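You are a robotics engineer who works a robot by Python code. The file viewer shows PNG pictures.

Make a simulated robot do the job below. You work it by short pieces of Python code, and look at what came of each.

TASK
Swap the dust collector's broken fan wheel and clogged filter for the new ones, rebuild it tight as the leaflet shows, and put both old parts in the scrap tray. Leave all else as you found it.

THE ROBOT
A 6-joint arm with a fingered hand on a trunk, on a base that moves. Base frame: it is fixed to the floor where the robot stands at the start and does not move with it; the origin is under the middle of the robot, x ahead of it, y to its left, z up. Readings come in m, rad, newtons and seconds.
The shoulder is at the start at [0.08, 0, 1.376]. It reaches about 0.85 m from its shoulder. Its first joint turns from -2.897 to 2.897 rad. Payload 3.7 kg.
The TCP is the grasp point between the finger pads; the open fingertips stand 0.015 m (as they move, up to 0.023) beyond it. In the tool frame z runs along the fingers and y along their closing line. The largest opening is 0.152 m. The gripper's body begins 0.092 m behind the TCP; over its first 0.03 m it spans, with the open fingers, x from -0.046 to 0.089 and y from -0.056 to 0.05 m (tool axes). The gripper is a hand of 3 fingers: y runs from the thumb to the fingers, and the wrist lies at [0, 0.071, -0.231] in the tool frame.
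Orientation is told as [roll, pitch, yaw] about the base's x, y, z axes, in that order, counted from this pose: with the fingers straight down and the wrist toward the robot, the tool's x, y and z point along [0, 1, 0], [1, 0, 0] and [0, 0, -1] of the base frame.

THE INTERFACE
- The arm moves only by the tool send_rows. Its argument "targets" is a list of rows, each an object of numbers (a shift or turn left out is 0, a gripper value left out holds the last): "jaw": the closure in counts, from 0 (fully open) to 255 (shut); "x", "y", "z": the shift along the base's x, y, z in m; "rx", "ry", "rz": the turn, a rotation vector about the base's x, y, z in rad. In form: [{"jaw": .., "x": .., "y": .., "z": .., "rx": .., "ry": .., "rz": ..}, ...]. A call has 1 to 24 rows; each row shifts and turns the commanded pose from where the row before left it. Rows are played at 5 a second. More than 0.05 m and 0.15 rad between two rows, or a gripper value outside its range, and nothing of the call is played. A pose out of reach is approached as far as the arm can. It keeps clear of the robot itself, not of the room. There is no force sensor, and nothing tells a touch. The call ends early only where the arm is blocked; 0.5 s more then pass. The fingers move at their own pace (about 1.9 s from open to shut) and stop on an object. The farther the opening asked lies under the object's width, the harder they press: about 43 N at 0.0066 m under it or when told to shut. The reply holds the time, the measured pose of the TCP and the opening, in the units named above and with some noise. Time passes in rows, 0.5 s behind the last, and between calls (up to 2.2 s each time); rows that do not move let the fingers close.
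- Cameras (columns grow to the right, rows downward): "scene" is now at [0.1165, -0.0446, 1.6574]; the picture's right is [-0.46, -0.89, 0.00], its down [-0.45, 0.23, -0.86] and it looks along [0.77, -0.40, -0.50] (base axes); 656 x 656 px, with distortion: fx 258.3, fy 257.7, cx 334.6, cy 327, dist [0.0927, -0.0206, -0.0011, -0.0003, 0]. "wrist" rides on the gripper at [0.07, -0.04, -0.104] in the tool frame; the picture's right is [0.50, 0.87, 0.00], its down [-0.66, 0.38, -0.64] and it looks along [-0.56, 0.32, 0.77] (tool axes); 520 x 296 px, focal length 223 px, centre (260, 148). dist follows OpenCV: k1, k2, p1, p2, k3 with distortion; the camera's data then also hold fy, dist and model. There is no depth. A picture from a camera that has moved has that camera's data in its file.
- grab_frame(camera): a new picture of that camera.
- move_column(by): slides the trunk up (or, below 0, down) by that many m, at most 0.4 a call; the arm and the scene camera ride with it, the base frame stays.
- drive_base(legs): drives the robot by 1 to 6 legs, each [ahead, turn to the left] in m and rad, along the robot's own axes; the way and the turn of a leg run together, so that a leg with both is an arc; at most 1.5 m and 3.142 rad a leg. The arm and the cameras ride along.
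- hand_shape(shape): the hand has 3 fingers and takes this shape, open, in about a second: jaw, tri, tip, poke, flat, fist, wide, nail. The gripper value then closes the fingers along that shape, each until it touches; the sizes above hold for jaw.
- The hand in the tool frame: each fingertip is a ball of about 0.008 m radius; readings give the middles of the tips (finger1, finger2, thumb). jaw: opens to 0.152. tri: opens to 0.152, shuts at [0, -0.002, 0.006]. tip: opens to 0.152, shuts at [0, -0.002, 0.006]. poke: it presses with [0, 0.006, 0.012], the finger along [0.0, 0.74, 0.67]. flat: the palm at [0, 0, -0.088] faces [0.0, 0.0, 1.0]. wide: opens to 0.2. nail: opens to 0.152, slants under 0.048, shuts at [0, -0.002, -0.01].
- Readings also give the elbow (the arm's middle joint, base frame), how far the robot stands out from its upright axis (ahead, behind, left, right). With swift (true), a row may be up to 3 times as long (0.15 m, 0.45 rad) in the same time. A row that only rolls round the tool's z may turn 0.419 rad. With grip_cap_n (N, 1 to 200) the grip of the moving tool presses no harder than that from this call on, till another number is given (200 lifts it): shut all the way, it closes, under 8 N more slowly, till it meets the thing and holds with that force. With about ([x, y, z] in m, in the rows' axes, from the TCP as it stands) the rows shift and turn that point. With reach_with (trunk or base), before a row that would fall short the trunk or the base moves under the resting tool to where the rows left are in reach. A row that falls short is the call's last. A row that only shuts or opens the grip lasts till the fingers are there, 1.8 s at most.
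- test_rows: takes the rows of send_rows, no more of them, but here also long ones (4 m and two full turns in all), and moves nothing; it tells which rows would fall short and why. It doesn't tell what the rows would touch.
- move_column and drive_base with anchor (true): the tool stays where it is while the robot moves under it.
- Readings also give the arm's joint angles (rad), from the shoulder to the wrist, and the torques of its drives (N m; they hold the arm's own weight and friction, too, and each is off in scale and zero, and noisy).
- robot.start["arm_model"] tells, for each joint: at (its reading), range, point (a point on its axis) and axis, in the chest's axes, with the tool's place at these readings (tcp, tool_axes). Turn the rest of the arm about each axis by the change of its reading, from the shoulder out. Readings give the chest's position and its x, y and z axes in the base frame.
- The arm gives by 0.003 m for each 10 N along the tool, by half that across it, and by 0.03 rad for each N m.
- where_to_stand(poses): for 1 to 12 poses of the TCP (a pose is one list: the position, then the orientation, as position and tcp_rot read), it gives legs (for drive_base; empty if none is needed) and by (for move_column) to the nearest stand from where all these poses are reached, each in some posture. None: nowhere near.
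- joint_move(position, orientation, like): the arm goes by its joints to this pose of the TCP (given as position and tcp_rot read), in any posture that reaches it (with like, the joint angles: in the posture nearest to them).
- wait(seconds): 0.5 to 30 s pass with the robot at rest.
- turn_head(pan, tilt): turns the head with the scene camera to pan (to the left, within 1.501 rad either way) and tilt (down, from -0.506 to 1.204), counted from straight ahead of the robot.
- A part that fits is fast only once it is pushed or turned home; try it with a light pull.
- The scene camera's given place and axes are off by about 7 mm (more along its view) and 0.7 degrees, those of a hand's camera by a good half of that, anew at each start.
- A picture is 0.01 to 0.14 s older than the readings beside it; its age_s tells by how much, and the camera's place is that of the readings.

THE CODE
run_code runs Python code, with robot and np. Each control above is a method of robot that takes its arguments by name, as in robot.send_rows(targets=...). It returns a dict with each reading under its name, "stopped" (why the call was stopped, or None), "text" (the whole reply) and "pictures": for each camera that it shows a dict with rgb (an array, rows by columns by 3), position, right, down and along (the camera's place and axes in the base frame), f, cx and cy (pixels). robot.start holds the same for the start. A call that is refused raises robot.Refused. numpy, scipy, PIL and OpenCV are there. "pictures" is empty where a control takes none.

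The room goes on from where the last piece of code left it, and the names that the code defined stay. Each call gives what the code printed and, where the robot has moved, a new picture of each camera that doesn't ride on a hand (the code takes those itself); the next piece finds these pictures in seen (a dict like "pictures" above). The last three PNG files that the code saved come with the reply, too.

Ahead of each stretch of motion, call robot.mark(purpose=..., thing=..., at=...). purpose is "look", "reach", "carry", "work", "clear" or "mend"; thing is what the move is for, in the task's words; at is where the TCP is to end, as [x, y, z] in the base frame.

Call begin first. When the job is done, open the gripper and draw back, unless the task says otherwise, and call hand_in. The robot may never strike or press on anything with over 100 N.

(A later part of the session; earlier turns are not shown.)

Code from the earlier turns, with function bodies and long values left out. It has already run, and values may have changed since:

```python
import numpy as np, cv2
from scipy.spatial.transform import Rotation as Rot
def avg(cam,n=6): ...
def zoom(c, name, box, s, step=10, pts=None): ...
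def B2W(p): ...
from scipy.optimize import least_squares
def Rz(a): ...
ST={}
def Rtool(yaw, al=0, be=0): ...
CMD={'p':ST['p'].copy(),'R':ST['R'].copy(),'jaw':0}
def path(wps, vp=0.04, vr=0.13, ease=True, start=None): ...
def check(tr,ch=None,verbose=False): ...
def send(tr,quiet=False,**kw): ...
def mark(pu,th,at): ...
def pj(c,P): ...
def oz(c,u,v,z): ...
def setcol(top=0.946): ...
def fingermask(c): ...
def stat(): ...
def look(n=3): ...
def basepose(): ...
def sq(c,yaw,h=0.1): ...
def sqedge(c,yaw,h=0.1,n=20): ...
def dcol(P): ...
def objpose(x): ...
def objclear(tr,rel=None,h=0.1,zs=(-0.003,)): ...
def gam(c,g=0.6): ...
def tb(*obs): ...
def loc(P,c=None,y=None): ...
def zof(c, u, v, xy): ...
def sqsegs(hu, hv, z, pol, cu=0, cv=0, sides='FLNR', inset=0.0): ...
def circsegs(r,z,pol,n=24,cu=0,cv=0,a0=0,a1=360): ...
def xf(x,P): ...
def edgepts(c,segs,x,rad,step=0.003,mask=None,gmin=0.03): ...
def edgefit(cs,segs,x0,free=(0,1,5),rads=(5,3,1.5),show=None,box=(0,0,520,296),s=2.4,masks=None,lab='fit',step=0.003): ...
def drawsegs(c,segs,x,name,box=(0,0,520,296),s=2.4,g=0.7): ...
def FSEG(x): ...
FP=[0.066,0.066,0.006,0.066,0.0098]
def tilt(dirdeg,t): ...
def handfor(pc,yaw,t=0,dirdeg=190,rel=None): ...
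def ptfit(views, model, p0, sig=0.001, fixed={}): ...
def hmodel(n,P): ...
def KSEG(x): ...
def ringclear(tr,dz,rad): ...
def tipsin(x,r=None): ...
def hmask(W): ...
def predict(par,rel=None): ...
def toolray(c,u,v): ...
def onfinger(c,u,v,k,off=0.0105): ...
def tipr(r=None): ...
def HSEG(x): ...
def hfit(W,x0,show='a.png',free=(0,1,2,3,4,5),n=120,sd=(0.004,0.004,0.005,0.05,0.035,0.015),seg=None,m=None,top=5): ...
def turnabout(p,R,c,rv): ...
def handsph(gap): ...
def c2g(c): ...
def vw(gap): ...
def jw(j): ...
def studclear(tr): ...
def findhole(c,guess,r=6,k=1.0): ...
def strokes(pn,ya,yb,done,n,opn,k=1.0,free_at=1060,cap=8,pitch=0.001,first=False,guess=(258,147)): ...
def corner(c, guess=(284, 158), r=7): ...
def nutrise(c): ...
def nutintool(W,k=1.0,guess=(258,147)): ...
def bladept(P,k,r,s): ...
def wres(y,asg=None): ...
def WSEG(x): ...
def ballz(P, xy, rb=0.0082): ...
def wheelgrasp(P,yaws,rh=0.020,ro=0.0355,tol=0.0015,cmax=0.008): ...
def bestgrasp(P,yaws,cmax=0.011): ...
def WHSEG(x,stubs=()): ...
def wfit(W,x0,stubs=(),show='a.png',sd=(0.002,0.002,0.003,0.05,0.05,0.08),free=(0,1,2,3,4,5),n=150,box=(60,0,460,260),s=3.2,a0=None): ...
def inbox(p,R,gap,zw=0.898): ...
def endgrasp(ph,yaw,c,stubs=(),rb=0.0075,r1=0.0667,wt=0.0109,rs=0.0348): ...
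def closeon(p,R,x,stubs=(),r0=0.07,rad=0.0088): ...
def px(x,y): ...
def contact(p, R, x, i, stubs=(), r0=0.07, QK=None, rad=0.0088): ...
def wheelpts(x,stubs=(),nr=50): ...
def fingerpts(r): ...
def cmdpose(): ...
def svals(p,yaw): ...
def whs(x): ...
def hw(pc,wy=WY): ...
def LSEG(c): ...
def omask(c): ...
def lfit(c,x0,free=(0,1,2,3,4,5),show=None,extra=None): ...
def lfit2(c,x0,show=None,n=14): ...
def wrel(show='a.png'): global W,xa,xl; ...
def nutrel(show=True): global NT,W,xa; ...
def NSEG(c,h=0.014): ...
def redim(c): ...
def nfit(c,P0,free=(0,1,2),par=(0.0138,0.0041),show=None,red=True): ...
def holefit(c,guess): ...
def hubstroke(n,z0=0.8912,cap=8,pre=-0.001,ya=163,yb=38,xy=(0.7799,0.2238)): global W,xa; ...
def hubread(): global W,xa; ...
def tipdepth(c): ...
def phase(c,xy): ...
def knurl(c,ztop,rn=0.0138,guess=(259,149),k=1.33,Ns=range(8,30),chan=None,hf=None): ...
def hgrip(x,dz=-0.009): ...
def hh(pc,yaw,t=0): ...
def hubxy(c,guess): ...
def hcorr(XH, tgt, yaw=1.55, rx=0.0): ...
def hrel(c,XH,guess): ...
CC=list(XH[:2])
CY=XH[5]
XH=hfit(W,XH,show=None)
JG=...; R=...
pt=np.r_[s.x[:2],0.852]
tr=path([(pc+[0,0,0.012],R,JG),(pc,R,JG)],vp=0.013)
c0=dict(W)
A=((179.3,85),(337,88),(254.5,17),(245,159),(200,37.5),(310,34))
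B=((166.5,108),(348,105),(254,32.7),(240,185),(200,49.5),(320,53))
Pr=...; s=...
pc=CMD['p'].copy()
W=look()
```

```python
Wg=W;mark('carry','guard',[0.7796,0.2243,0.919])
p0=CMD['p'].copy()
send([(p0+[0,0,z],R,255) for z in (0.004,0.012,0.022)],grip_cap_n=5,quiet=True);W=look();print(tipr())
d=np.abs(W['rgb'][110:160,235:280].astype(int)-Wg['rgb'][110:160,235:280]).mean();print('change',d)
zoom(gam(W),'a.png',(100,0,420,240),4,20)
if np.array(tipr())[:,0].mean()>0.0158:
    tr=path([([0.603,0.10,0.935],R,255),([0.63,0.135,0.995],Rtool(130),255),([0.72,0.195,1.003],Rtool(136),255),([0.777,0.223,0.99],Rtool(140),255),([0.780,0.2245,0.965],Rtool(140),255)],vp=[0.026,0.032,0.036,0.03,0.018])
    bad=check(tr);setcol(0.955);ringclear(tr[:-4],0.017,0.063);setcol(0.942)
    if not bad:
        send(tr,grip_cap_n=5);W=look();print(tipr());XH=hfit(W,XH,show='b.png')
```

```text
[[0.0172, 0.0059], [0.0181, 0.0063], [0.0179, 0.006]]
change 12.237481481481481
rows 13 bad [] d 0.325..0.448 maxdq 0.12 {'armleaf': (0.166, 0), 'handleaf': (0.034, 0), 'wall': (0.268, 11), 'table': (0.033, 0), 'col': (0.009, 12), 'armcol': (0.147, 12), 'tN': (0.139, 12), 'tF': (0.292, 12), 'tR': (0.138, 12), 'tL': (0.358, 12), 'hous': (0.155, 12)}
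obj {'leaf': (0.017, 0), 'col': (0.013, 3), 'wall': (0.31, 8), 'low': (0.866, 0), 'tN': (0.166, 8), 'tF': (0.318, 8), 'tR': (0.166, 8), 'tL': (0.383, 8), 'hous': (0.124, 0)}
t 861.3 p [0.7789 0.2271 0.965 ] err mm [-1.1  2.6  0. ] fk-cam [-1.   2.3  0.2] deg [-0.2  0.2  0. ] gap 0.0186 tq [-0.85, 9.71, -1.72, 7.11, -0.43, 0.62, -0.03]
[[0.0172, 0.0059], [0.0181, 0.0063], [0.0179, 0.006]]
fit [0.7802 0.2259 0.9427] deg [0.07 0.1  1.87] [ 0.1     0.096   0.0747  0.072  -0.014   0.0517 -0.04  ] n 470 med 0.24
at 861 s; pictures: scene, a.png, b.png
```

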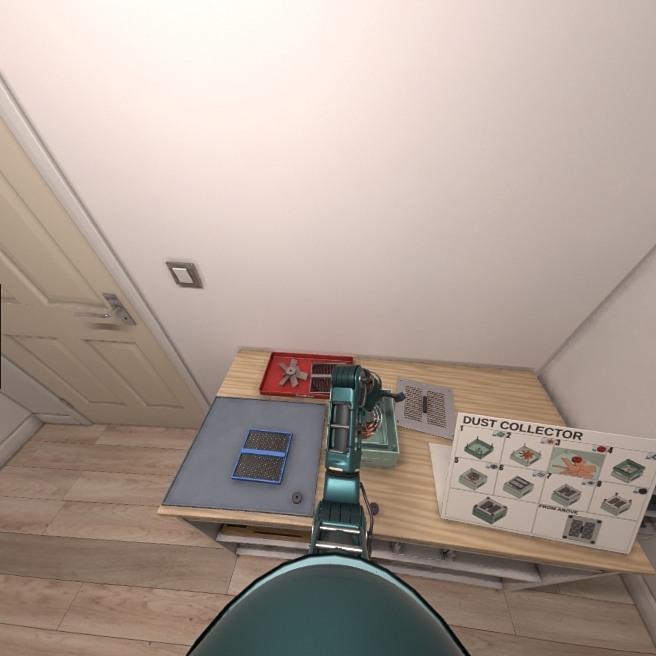

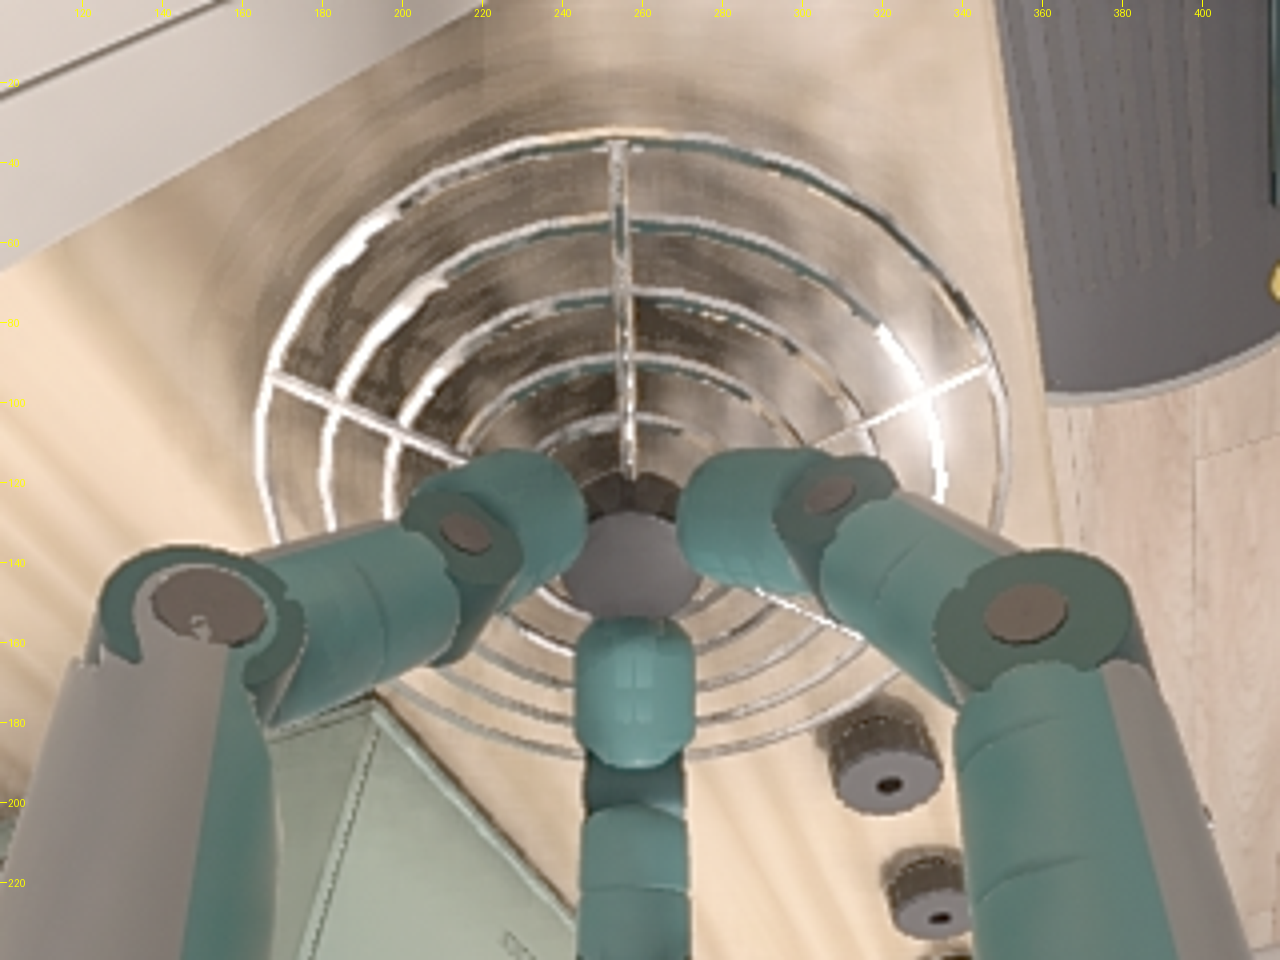

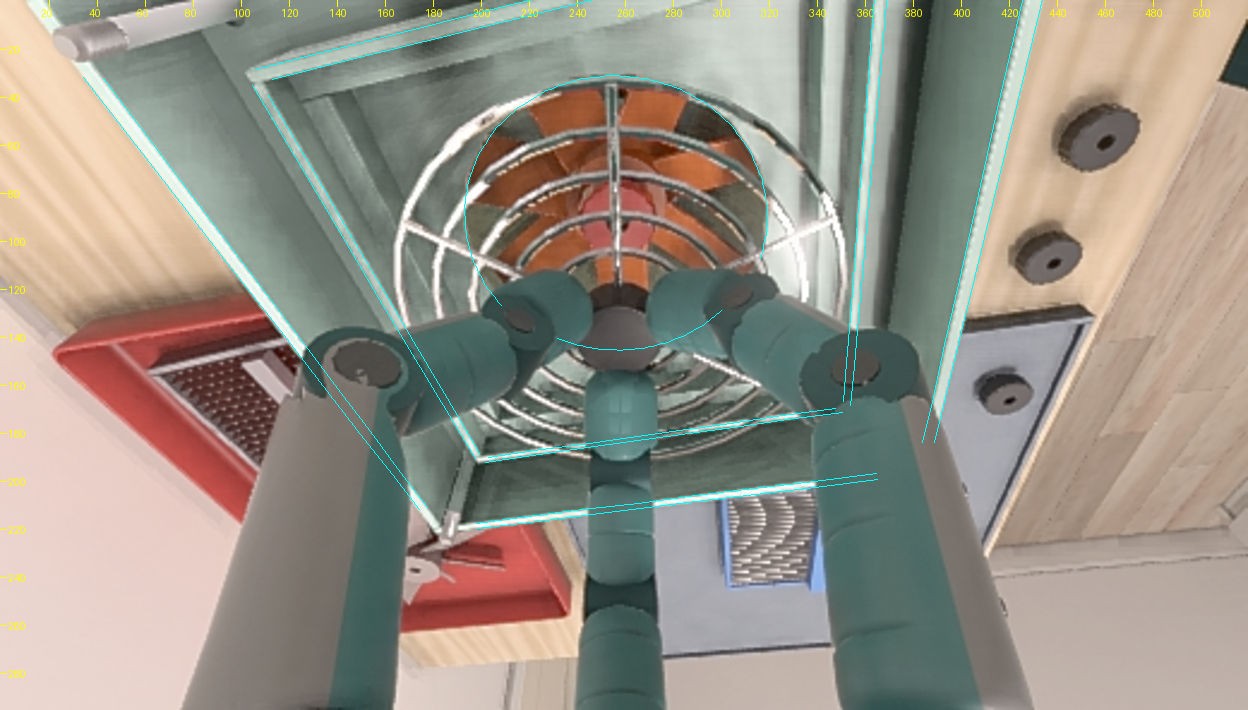

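```python
R=CMD['R'].copy();pc=CMD['p']+[0,-0.0003,0];pc[2]=0.9192
tr=path([(pc+[0,0,0.018],R,255),(pc,R,255)],vp=[0.018,0.009])
if not check(tr):
    send(tr,grip_cap_n=5);W=look();print(tipr());XH=hfit(W,XH,show=None);zoom(gam(W),'a.png',(100,0,420,240),4,20);print(ST['pm']-XH[:3])
```

```text
rows 5 bad [] d 0.452..0.472 maxdq 0.05 {'armleaf': (0.23, 3), 'handleaf': (0.117, 2), 'wall': (0.268, 0), 'table': (0.07, 4), 'col': (-0.011, 2), 'armcol': (0.126, 4), 'tN': (0.111, 4), 'tF': (0.276, 4), 'tR': (0.111, 4), 'tL': (0.343, 3), 'hous': (0.123, 4)}
t 862.8 p [0.7792 0.2235 0.9215] err mm [-0.8 -0.7  2.3] fk-cam [-1.4 -1.3 -0.3] deg [-0.  -0.1 -0.2] gap 0.0195 tq [-0.89, 7.99, -1.51, 5.33, -0.57, 0.49, -0.09]
[[0.0172, 0.0059], [0.0181, 0.0063], [0.0165, 0.0056]]
fit [0.7799 0.2247 0.9421] deg [0.17 0.11 1.77] [ 0.1     0.096   0.0747  0.072  -0.014   0.0517 -0.04  ] n 475 med 0.25
[-0.00070189 -0.00123417 -0.02054898]
at 863 s; pictures: scene, a.png
```

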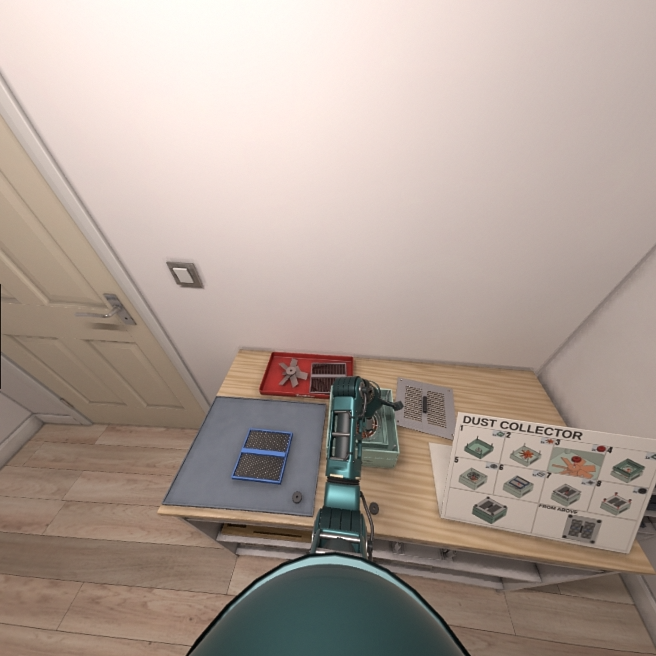

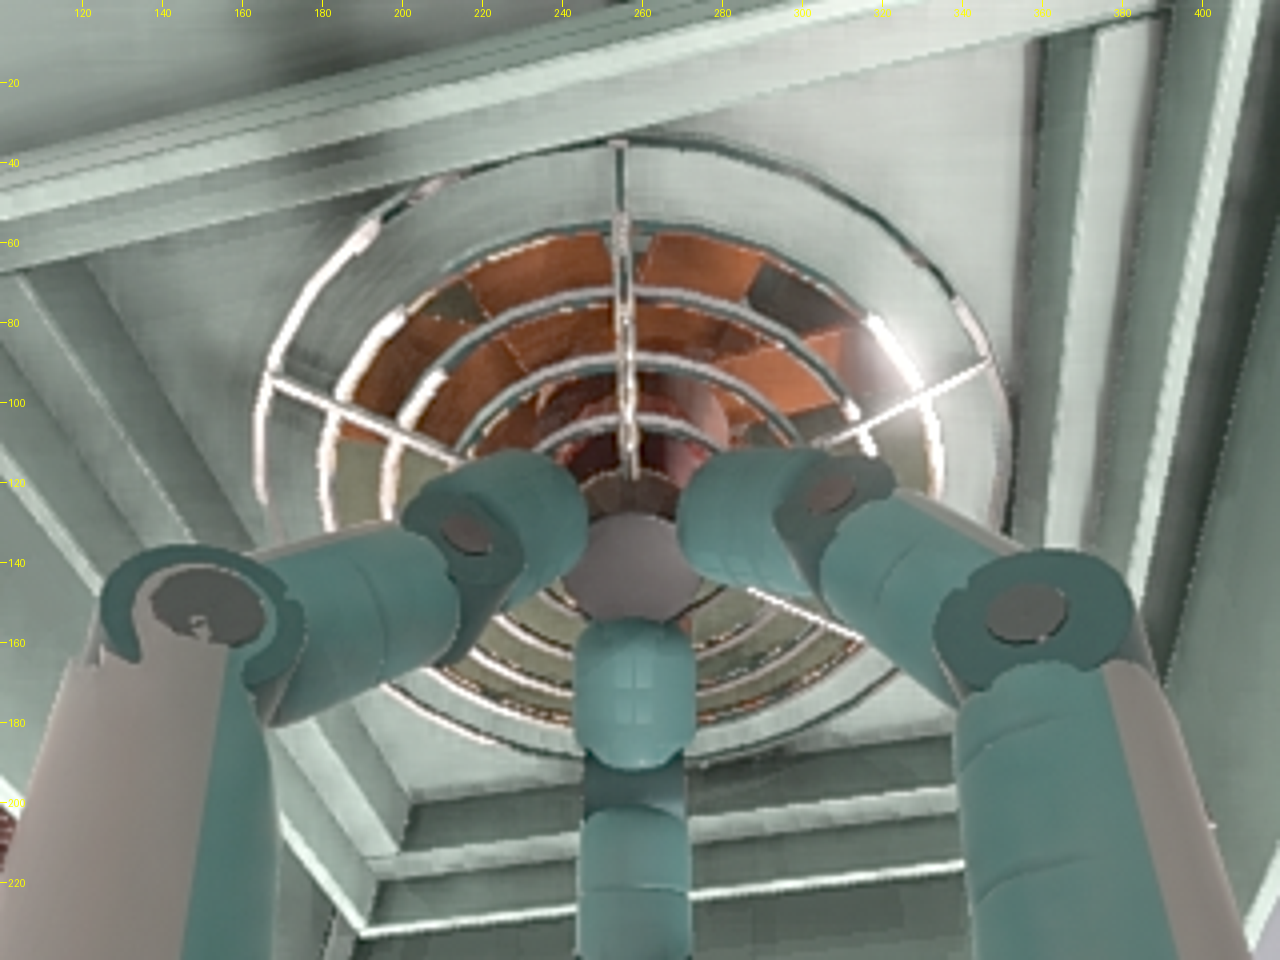

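```python
print(FP)
S=avg('scene',3)
p0=CMD['p'].copy();JF=jw(182);RF=Rtool(119)
mark('clear','guard',p0+[0,0,0.05])
tr0=[(p0+[0,0,0.0015],R,JG)]
tr=path([(p0+[0,0,0.035],R,JG),([0.772,0.255,0.985],Rtool(137),JF),([0.735,0.38,0.975],Rtool(130),JF),([0.698,0.495,0.925],Rtool(121),JF),([0.695,0.508,0.902],RF,JF)],vp=[0.022,0.032,0.04,0.038,0.02],start=tr0[0])
bad=check(tr0+tr);studclear(tr)
if not bad:
    send(tr0+[tr0[0]]*0+tr[:2],grip_cap_n=8,quiet=True);Wg2=look();zoom(gam(Wg2),'b.png',(100,0,420,240),4,20)
    mark('reach','new filter',[0.695,0.508,0.868]);send(tr[2:]);W=look();zoom(gam(W),'a.png',(0,0,520,296),2.4,20)
```

```text
[0.066, 0.066, 0.006, 0.066, 0.0098]
rows 13 bad [] d 0.433..0.523 maxdq 0.15 {'armleaf': (0.23, 0), 'handleaf': (0.117, 0), 'wall': (0.265, 0), 'table': (0.053, 12), 'col': (-0.011, 0), 'armcol': (0.126, 0), 'tN': (0.107, 0), 'tF': (0.269, 0), 'tR': (0.106, 0), 'tL': (0.171, 12), 'hous': (0.117, 0)}
studs/walls (0.028, 4)
t 866.3 p [0.6956 0.5048 0.9017] err mm [ 0.6 -3.2 -0.3] fk-cam [-1.   0.8  2. ] deg [-0.2 -0.  -0.1] gap 0.0445 tq [-0.96, 10.29, -1.46, 5.78, -0.65, 0.16, 0.05]
at 866 s; pictures: scene, b.png, a.png
```

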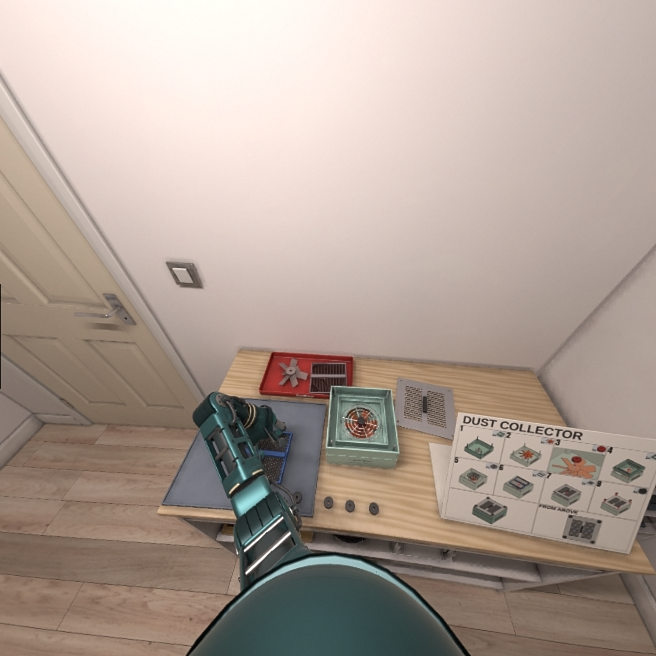

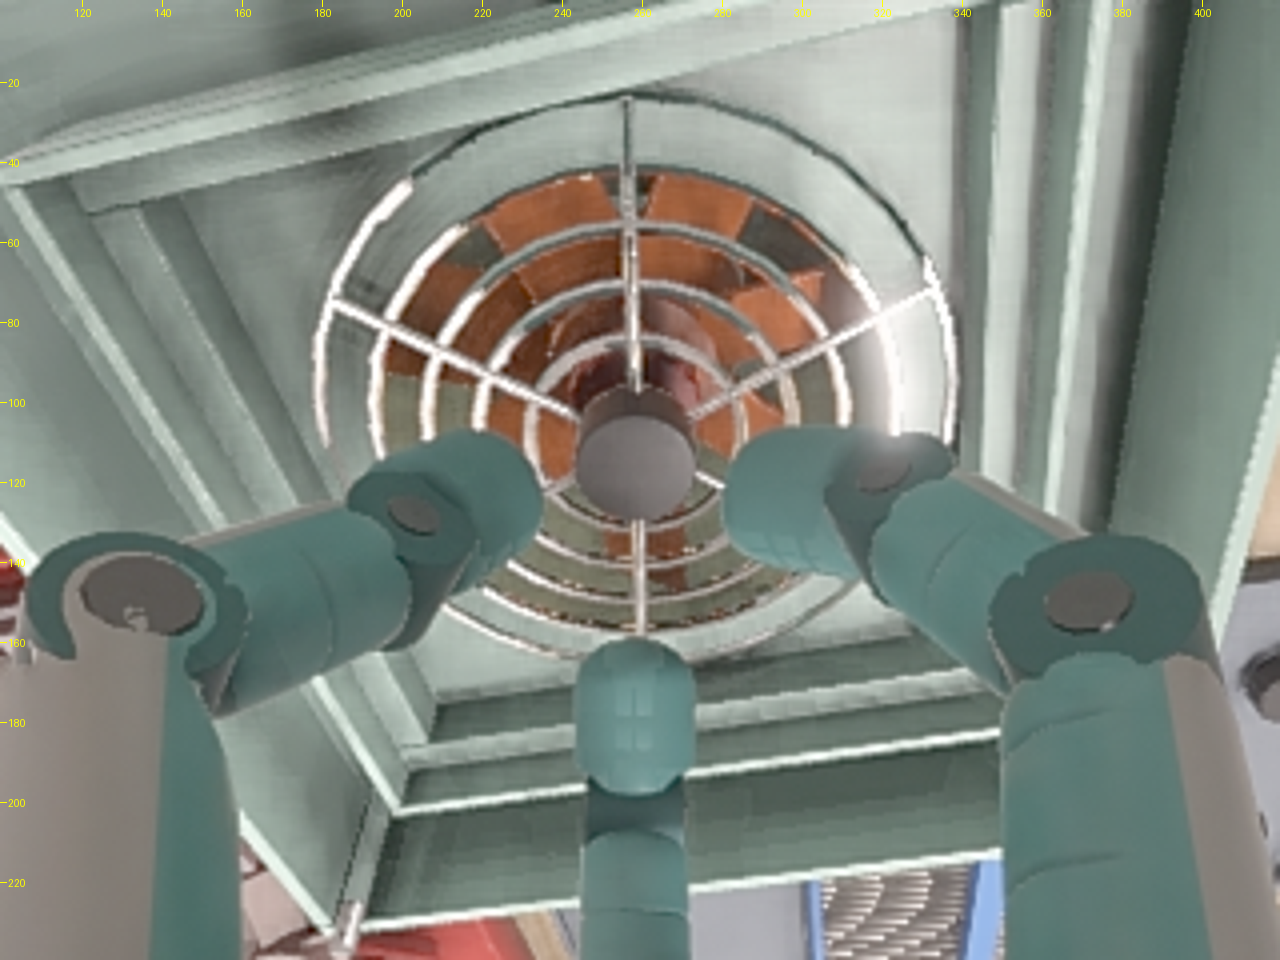

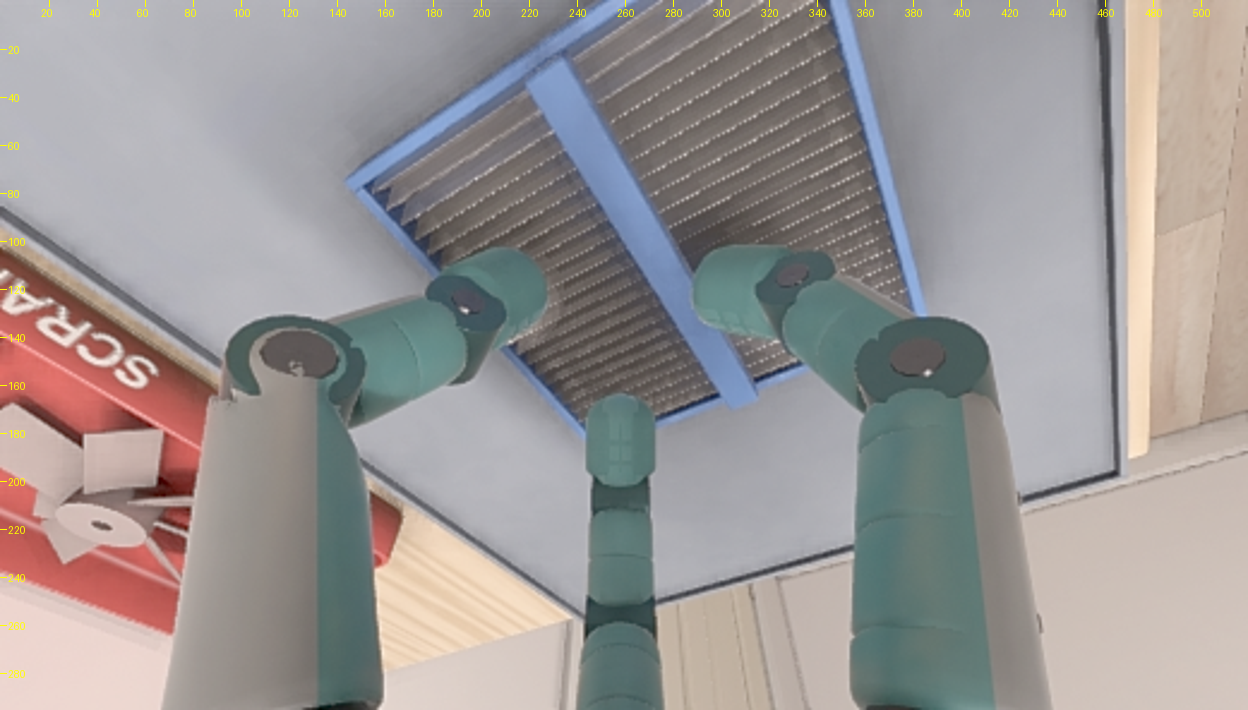

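```python
def blueim(c):
    o=dict(c);im=c['rgb'].astype(float);g=np.clip(0.6*im[...,2]+1.2*(im[...,2]-im[...,0]),0,255);o['rgb']=np.repeat(g[...,None],3,2).astype(np.uint8);return o
def FSEG2(x):
    return sqsegs(x[6],x[6],0,-1,inset=0.004,sides='FNR')+sqsegs(x[7],x[7],0,1,inset=0.004,sides='FNL')+sqsegs(x[8],x[9],x[10],1,sides='FN',inset=0.008)+sqsegs(x[8],x[9],x[10],1,sides='LR',inset=0.001)
def ffit(c,x0,free=(0,1,2,5),show='a.png',n=80,sd=(0.003,0.003,0.002,0.02,0.02,0.02)):
    m=fingermask(c);y=hfit(blueim(c),x0,show=None,free=free,n=n,sd=sd,seg=FSEG2,m=m)
    if show: drawsegs(c,FSEG2(y),y,show)
    return y
XF=ffit(W,np.r_[0.685,0.509,0.854,0,0,np.radians(-1),0.066,0.0705,0.006,0.066,0.0098])
XF2=edgefit(blueim(W),FSEG2,XF,free=(0,1,2,5,6,8,9,10),rads=(2.5,1.5,1),masks=[fingermask(W)]);drawsegs(W,FSEG2(XF2),XF2,'a.png',(130,0,400,190),4.6)
```

```text
fit [0.6826 0.5105 0.8542] deg [ 0.    0.   -1.35] [0.066  0.0705 0.006  0.066  0.0098] n 212 med 0.03
fit [0.6827 0.5108 0.8539] deg [ 0.    0.   -1.29] [0.0662 0.0705 0.0065 0.0661 0.0081] n 213 med 0.02
at 866 s; pictures: a.png
```

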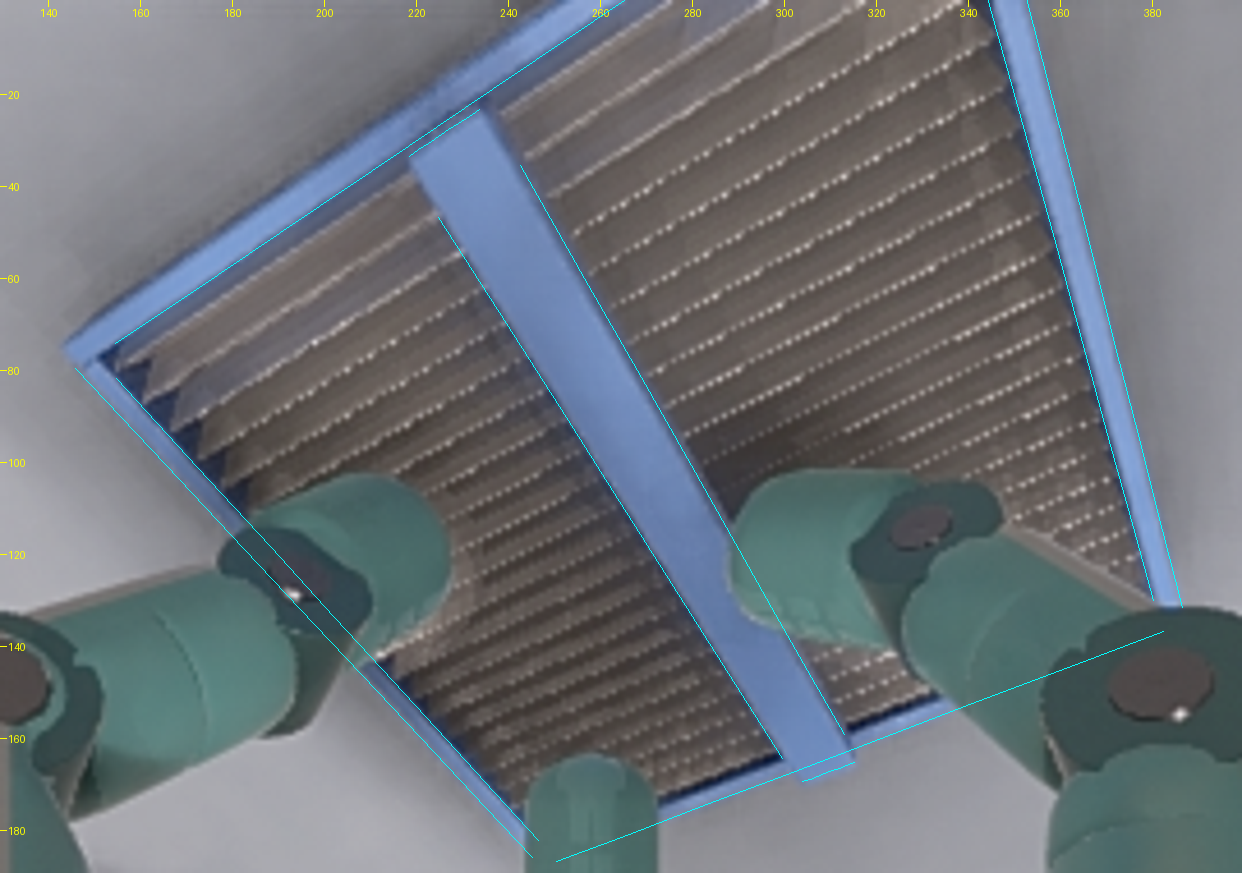

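```python
XF=np.r_[XF2[:6],0.0662,0.0705,0.0063,0.0661,0.009]
RF=Rtool(np.degrees(XF[5])+120);pt=XF[:3]+Rz(XF[5])@[0.0095,0,0.0134];pc=pt+[0,0.0015,0]
tr=path([(pc+[0.0005,0,0.014],RF,JF),(pc,RF,JF)],vp=[0.016,0.01])
if not check(tr):
    send(tr,grip_cap_n=8);W=look();XF=ffit(W,XF,show=None,n=30);o=(ST['pm']-XF[:3])@Rz(XF[5]);print('hand in filter',np.round(o,4))
    e=Rz(XF[5])@(np.array([0.0095,0,0.0134])-o);e=e*(np.abs(e)>0.0008);pc=CMD['p']+e
    send([(pc,RF,JF)]*int(np.abs(e).max()>0)+[(pc,RF,255)]*3,grip_cap_n=8);W=look();print(tipr());XF=ffit(W,XF,n=30,free=(0,1,2,3,4,5));print(np.round(tipsin(XF),4))
```

```text
rows 4 bad [] d 0.528..0.544 maxdq 0.06 {'armleaf': (0.401, 0), 'handleaf': (0.408, 0), 'wall': (0.354, 0), 'table': (0.018, 3), 'col': (0.104, 3), 'armcol': (0.197, 3), 'tN': (0.16, 3), 'tF': (0.345, 2), 'tR': (0.252, 2), 'tL': (0.163, 3), 'hous': (0.361, 2)}
t 867.4 p [0.6915 0.5118 0.8686] err mm [-0.7 -0.2  1.3] fk-cam [-0.5 -0.1  0. ] deg [-0.1 -0.1  0.2] gap 0.0448 tq [-1.25, 9.88, -1.66, 4.59, -0.3, 0.21, 0.08]
fit [0.6828 0.5117 0.8538] deg [ 0.    0.   -1.36] [0.0662 0.0705 0.0063 0.0661 0.009 ] n 230 med 0.02
hand in filter [0.0087 0.0004 0.0148]
t 868.9 p [0.6905 0.5112 0.8681] err mm [-1.8 -0.8  2.2] fk-cam [-0.9 -0.9  0.8] deg [-0.1 -0.2  0.1] gap 0.0236 tq [-1.69, 8.69, -1.69, 4.53, -0.13, 0.34, 0.14]
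[[0.0224, 0.0064], [0.0196, 0.0069], [0.0182, 0.0055]]
fit [0.6823 0.5113 0.8533] deg [ 0.39 -0.03 -1.29] [0.0662 0.0705 0.0063 0.0661 0.009 ] n 206 med 0.04
[[-0.0142  0.0009  0.0083]
 [ 0.0176  0.0174  0.0078]
 [ 0.0173 -0.0156  0.0095]]
at 869 s; pictures: scene, a.png
```

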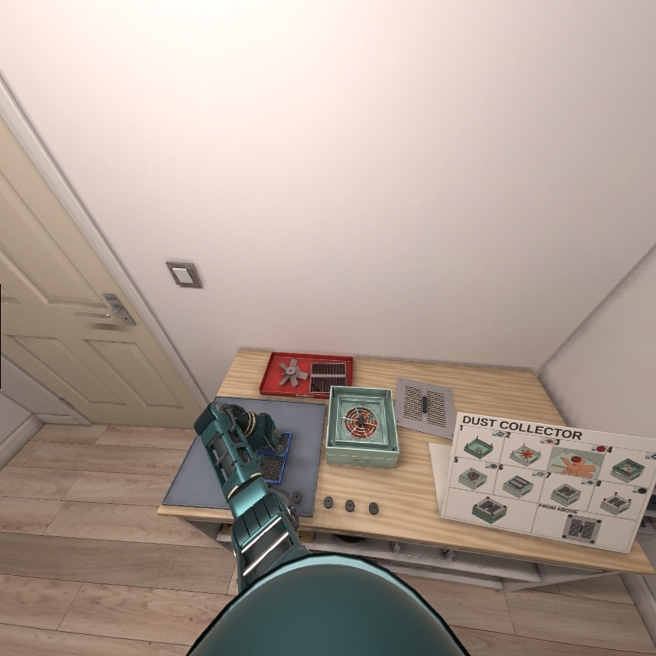

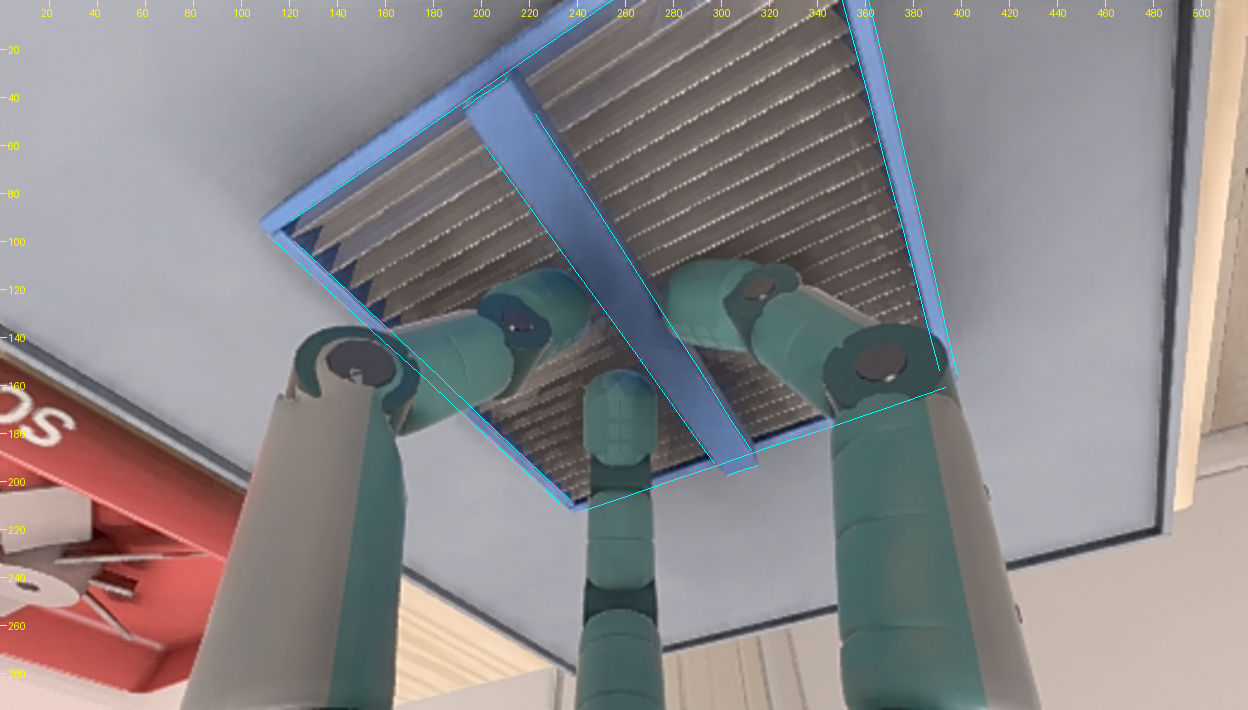

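```python
pc=CMD['p']+[0,0,0.001]
for i in range(4):
    send([(pc,RF,255)]*4,grip_cap_n=8,quiet=True);T=tipsin(XF);print(ST['r']['t'],tipr(),np.round(T[:,0],4))
    if T[1:,0].max()<0.0135: break
W=look();XF=ffit(W,XF,n=30,free=(0,1,2,3,4,5));print(np.round(tipsin(XF),4));stat()
```

```text
870.2 [[0.0242, 0.006], [0.0075, 0.0062], [0.0106, 0.0059]] [-0.016   0.0118  0.0134]
fit [0.682  0.5122 0.8536] deg [ 0.28 -0.16 -1.21] [0.0662 0.0705 0.0063 0.0661 0.009 ] n 198 med 0.03
[[-0.0139  0.0012  0.0093]
 [ 0.0139  0.0079  0.0091]
 [ 0.0154 -0.008   0.0095]]
t 870.2 p [0.6923 0.5133 0.869 ] err mm [0.1 1.2 2.1] fk-cam [1.  1.9 1.1] deg [-0.1 -0.3  0.2] gap 0.009 tq [-1.29, 8.83, -1.92, 4.74, -0.31, -0.32, -0.15]
at 870 s; pictures: scene, a.png
```

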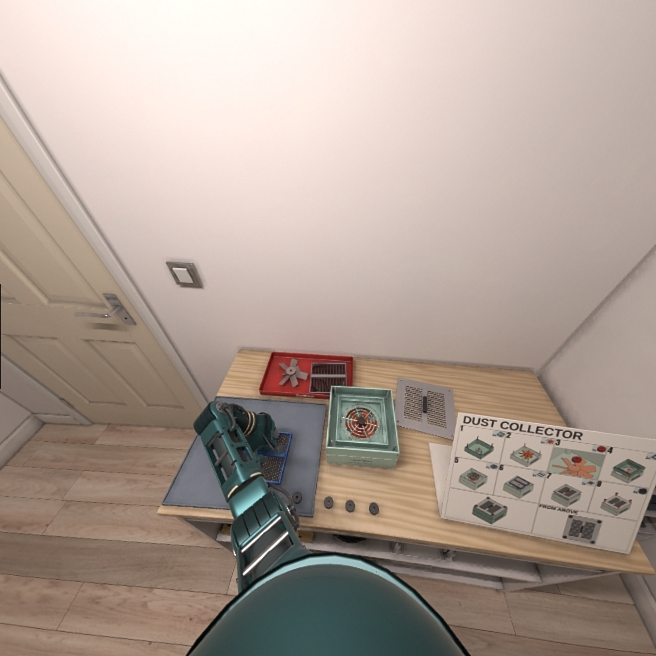

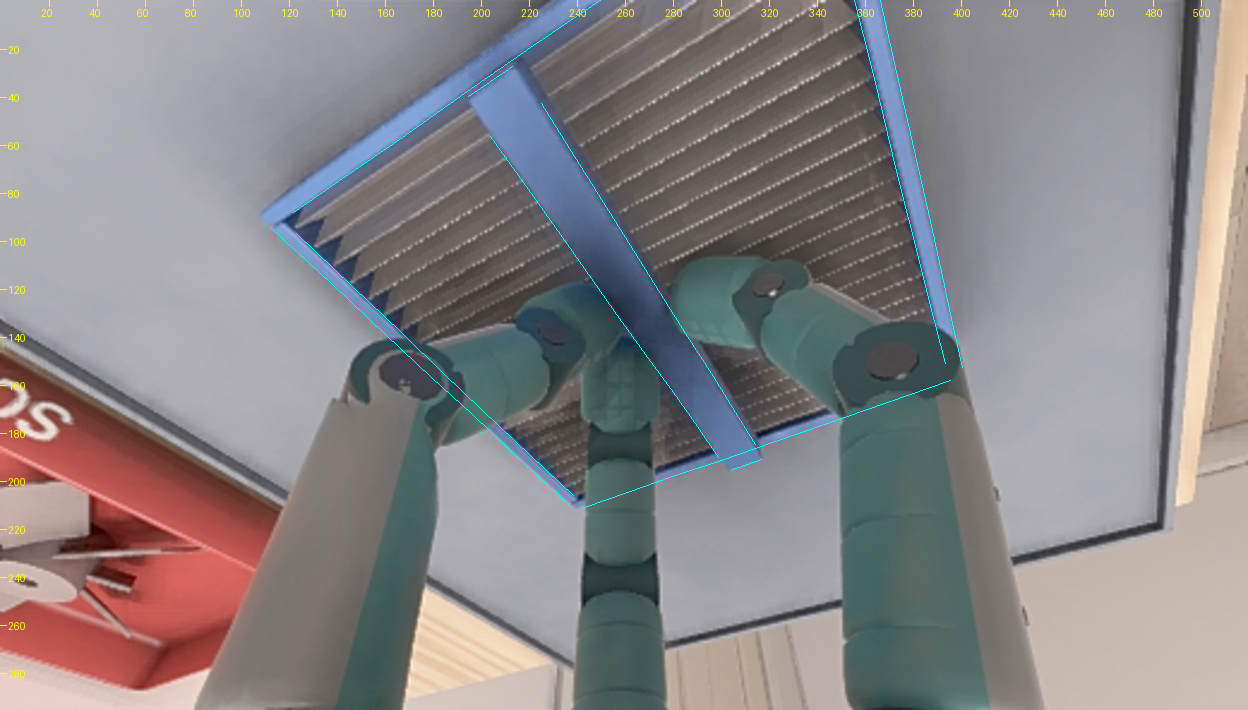

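```python
mark('carry','new filter',[0.789,0.225,0.945])
p0=CMD['p'].copy()
send([(p0,RF,255)]*2+[(p0+[0,0,z],RF,255) for z in (0.002,0.005,0.010,0.017,0.024)],grip_cap_n=8);W=look();print(tipr())
x0=XF.copy();x0[2]+=0.02;XF=ffit(W,x0,n=120,free=(0,1,2,3,4,5),sd=(0.002,0.002,0.003,0.04,0.04,0.02));print(np.round(tipsin(XF),4))
```

```text
t 872.0 p [0.6909 0.5119 0.8903] err mm [-1.4 -0.1 -0.6] fk-cam [-0.7  0.4  1.2] deg [-0.1 -0.1  0.2] gap 0.0089 tq [-1.15, 11.57, -1.66, 5.81, -0.74, 0.02, -0.06]
[[0.021, 0.0051], [0.0074, 0.0052], [0.0071, 0.0054]]
fit [0.6818 0.5117 0.876 ] deg [ 0.2  -0.07 -0.89] [0.0662 0.0705 0.0063 0.0661 0.009 ] n 193 med 0.03
[[-0.0119  0.0009  0.0092]
 [ 0.012   0.0071  0.0091]
 [ 0.013  -0.0056  0.0089]]
at 872 s; pictures: scene, a.png
```

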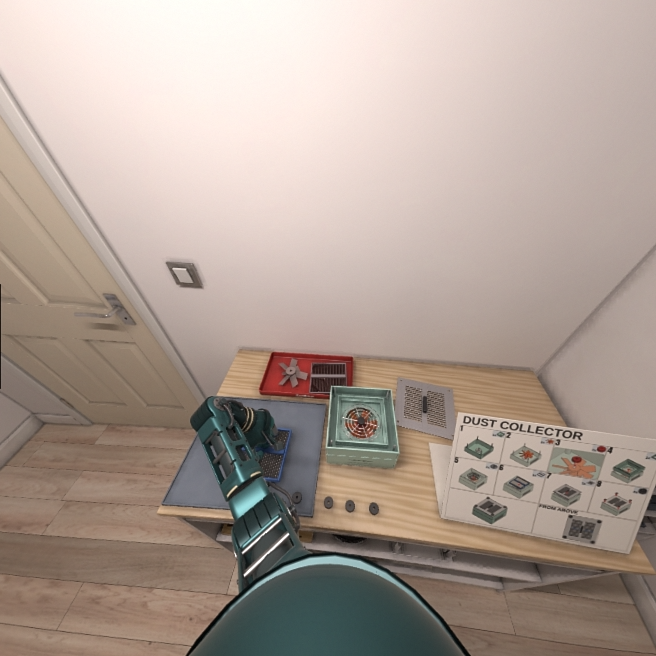

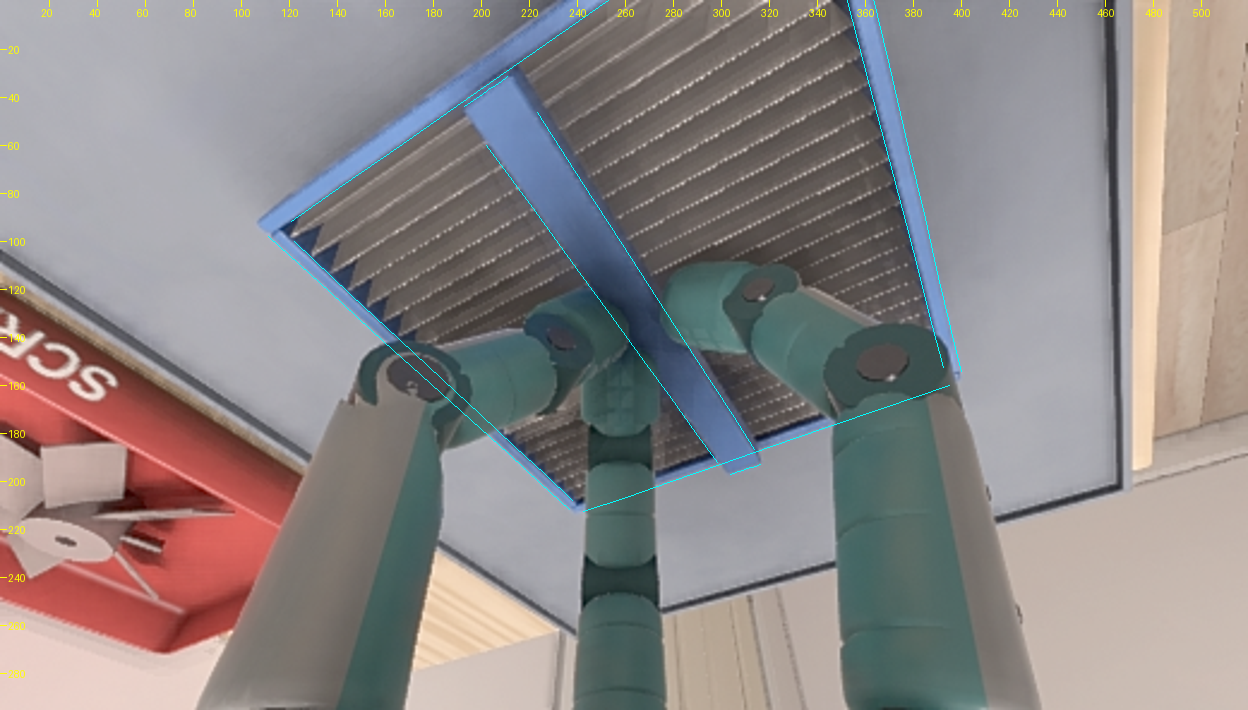

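```python
REL=(ST['R'].T@(XF[:3]-ST['pm']),ST['R'].T@Rot.from_rotvec(XF[3:6]).as_matrix());print(REL[0])
def hf(pc,yaw,t=0):
    p,R_=handfor(pc,yaw,t,205);return (p,R_,255)
tr=path([hf([0.70,0.495,0.925],1,1),hf([0.75,0.425,0.982],4,3),hf([0.775,0.30,0.988],2.5,1),hf([0.780,0.232,0.982],1.7),hf([0.780,0.2247,0.958],1.7)],vp=[0.025,0.032,0.036,0.028,0.016])
bad=check(tr);setcol(0.955);objclear(tr[:-4],h=0.0705,zs=(0,-0.015));setcol(0.942)
m=9
for p,R_,j in tr:
    E=np.vstack([sqedge([0,0],0,h)+[0,0,-0.015] for h in (0.0705,0.05,0.03)])@(R_@REL[1]).T+p+R_@REL[0]
    for s in sq(CC,np.degrees(CY),0.087): m=min(m,np.hypot(np.linalg.norm(E[:,:2]-s[:2],axis=1),np.maximum(0,E[:,2]-0.955)).min()-0.003)
print('stud',m)
if not bad and m>0.007:
    send(tr,grip_cap_n=8);W=look();print(tipr())
    XF=ffit(W,predict(XF[6:]),n=60,free=(0,1,2,3,4,5),sd=(0.002,0.002,0.002,0.03,0.03,0.02),show=None)
    bm=cv2.dilate((blueim(W)['rgb'][...,0]>150).astype(np.uint8),np.ones((3,3)))
    def fmask(c,x):
        m=np.zeros(c['rgb'].shape[:2],np.uint8);P=np.vstack([xf(x,sqedge([0,0],0,0.072)+[0,0,z]) for z in (0,-0.015)]);cv2.fillConvexPoly(m,cv2.convexHull(pj(c,P).astype(np.int32)),1);return m>0
    XH=hfit(W,XH,m=hmask(W)|fmask(W,XF),n=60,sd=(0.001,0.001,0.001,0.005,0.005,0.005))
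    print('filter in housing',np.round((XF[:3]-XH[:3])@Rot.from_rotvec(XH[3:6]).as_matrix()*1e3,2))
```

```text
[0.00805871 0.00427417 0.01431153]
rows 14 bad [] d 0.453..0.522 maxdq 0.10 {'armleaf': (0.252, 13), 'handleaf': (0.126, 13), 'wall': (0.259, 11), 'table': (0.053, 0), 'col': (0.016, 13), 'armcol': (0.144, 13), 'tN': (0.136, 13), 'tF': (0.29, 13), 'tR': (0.136, 13), 'tL': (0.183, 0), 'hous': (0.158, 13)}
obj {'leaf': (0.205, 9), 'col': (0.011, 6), 'wall': (0.25, 9), 'tN': (0.121, 9), 'tF': (0.255, 9), 'tR': (0.121, 9), 'tL': (0.13, 1), 'hous': (0.168, 9)}
stud 0.010792331184447612
t 875.3 p [0.7897 0.2275 0.9722] err mm [ 0.6  2.2 -0.1] fk-cam [-0.6  0.5  0.6] deg [-0.2  0.2 -0.2] gap 0.0087 tq [-1.42, 10.81, -1.53, 6.39, -0.71, 0.59, 0.04]
[[0.021, 0.0051], [0.0074, 0.0052], [0.0071, 0.0054]]
fit [0.7806 0.2269 0.9582] deg [-0.38  0.4   1.43] [0.0662 0.0705 0.0063 0.0661 0.009 ] n 192 med 0.01
fit [0.7799 0.2253 0.942 ] deg [ 0.1  -0.51  1.6 ] [ 0.1     0.096   0.0747  0.072  -0.014   0.0517 -0.04  ] n 239 med 0.24
filter in housing [ 0.96  1.62 16.14]
at 875 s; pictures: scene, a.png
```

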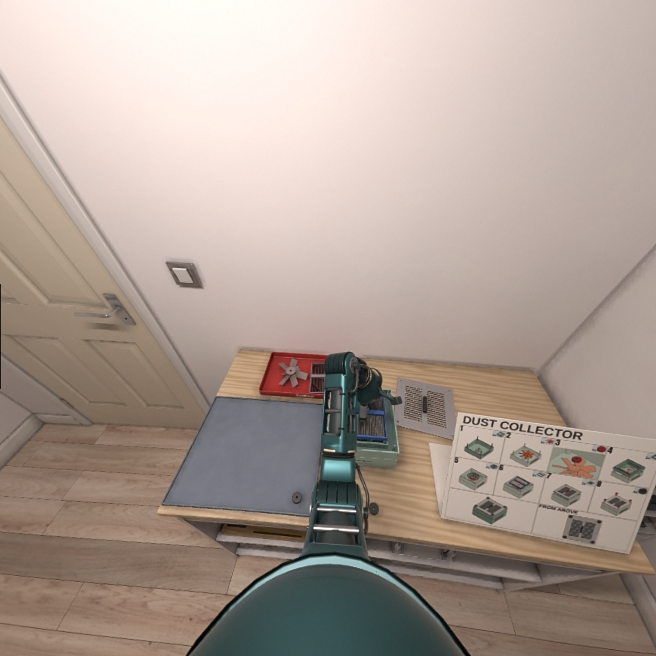

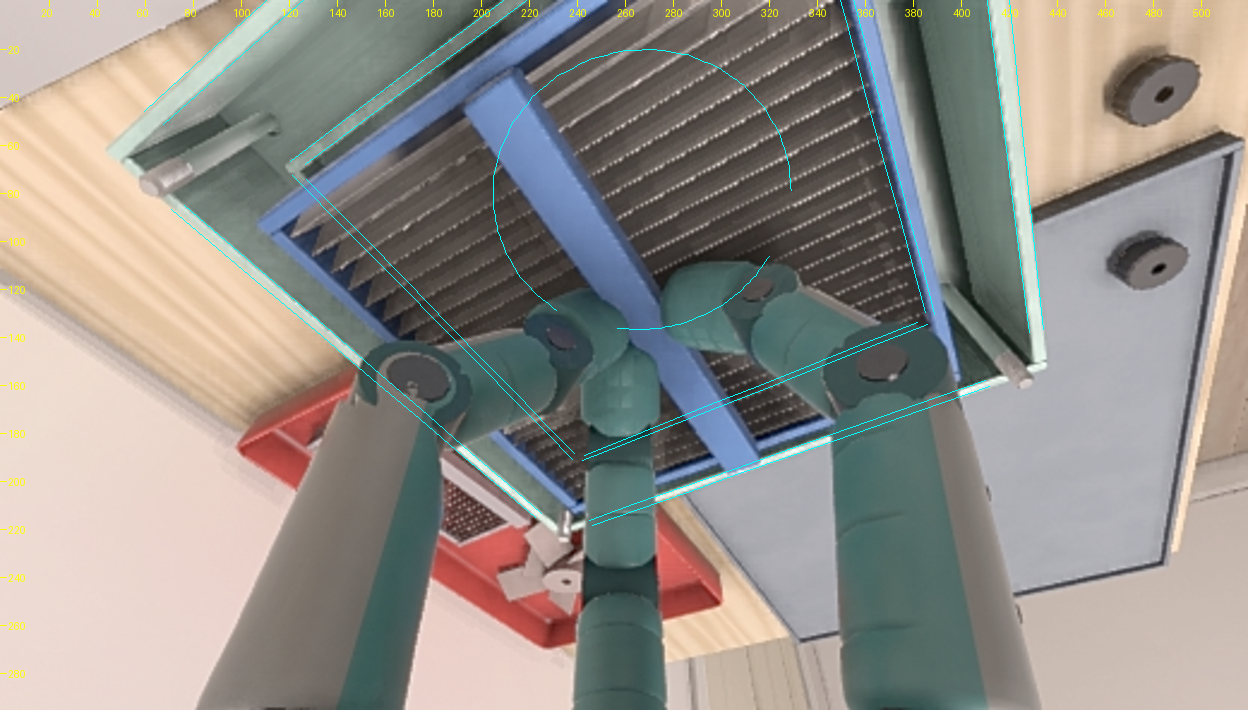

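```python
def frel(show='a.png'):
    global W,XF,XH
    W=look();XF=ffit(W,predict(XF[6:]),n=60,free=(0,1,2,3,4,5),sd=(0.0015,0.0015,0.002,0.03,0.03,0.01),show=None)
    XH=hfit(W,np.r_[XH[:3],0,0,XH[5:]],m=hmask(W)|fmask(W,XF),n=60,sd=(0.001,0.001,0.001,0.004,0.004,0.004),show=None)
    Rh_=Rot.from_rotvec(XH[3:6]).as_matrix();o=(XF[:3]-XH[:3])@Rh_;print('filter in housing',np.round(o*1e3,2),'deg',np.round(np.degrees(Rot.from_matrix(Rh_.T@Rot.from_rotvec(XF[3:6]).as_matrix()).as_rotvec()),2))
    if show: zoom(gam(W,0.7),show,(60,0,460,240),3.2,20)
    return o
REL=(ST['R'].T@(XF[:3]-ST['pm']),ST['R'].T@Rot.from_rotvec(XF[3:6]).as_matrix())
pc,Rc_=turnabout(CMD['p'],CMD['R'],CMD['p']+CMD['R']@REL[0],np.radians([0.25,-0.3,0.2]));pc=pc+[-0.0006,-0.0005,-0.012]
send([(pc+[0,0,0.008],Rc_,255),(pc+[0,0,0.003],Rc_,255),(pc,Rc_,255)],grip_cap_n=8);o=frel()
```

```text
t 876.2 p [0.7876 0.2251 0.9589] err mm [-0.8  0.3 -1.5] fk-cam [-0.2  0.8  0.7] deg [0.  0.1 0.2] gap 0.0087 tq [-1.75, 10.82, -1.93, 6.43, -0.7, 0.52, 0.09]
fit [0.7786 0.2245 0.9447] deg [-0.02 -0.04  2.04] [0.0662 0.0705 0.0063 0.0661 0.009 ] n 180 med 0.02
fit [0.7803 0.2248 0.9415] deg [ 0.15 -0.03  1.89] [ 0.1     0.096   0.0747  0.072  -0.014   0.0517 -0.04  ] n 257 med 0.24
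filter in housing [-1.64 -0.22  3.13] deg [-0.17 -0.01  0.15]
at 876 s; pictures: scene, a.png
```

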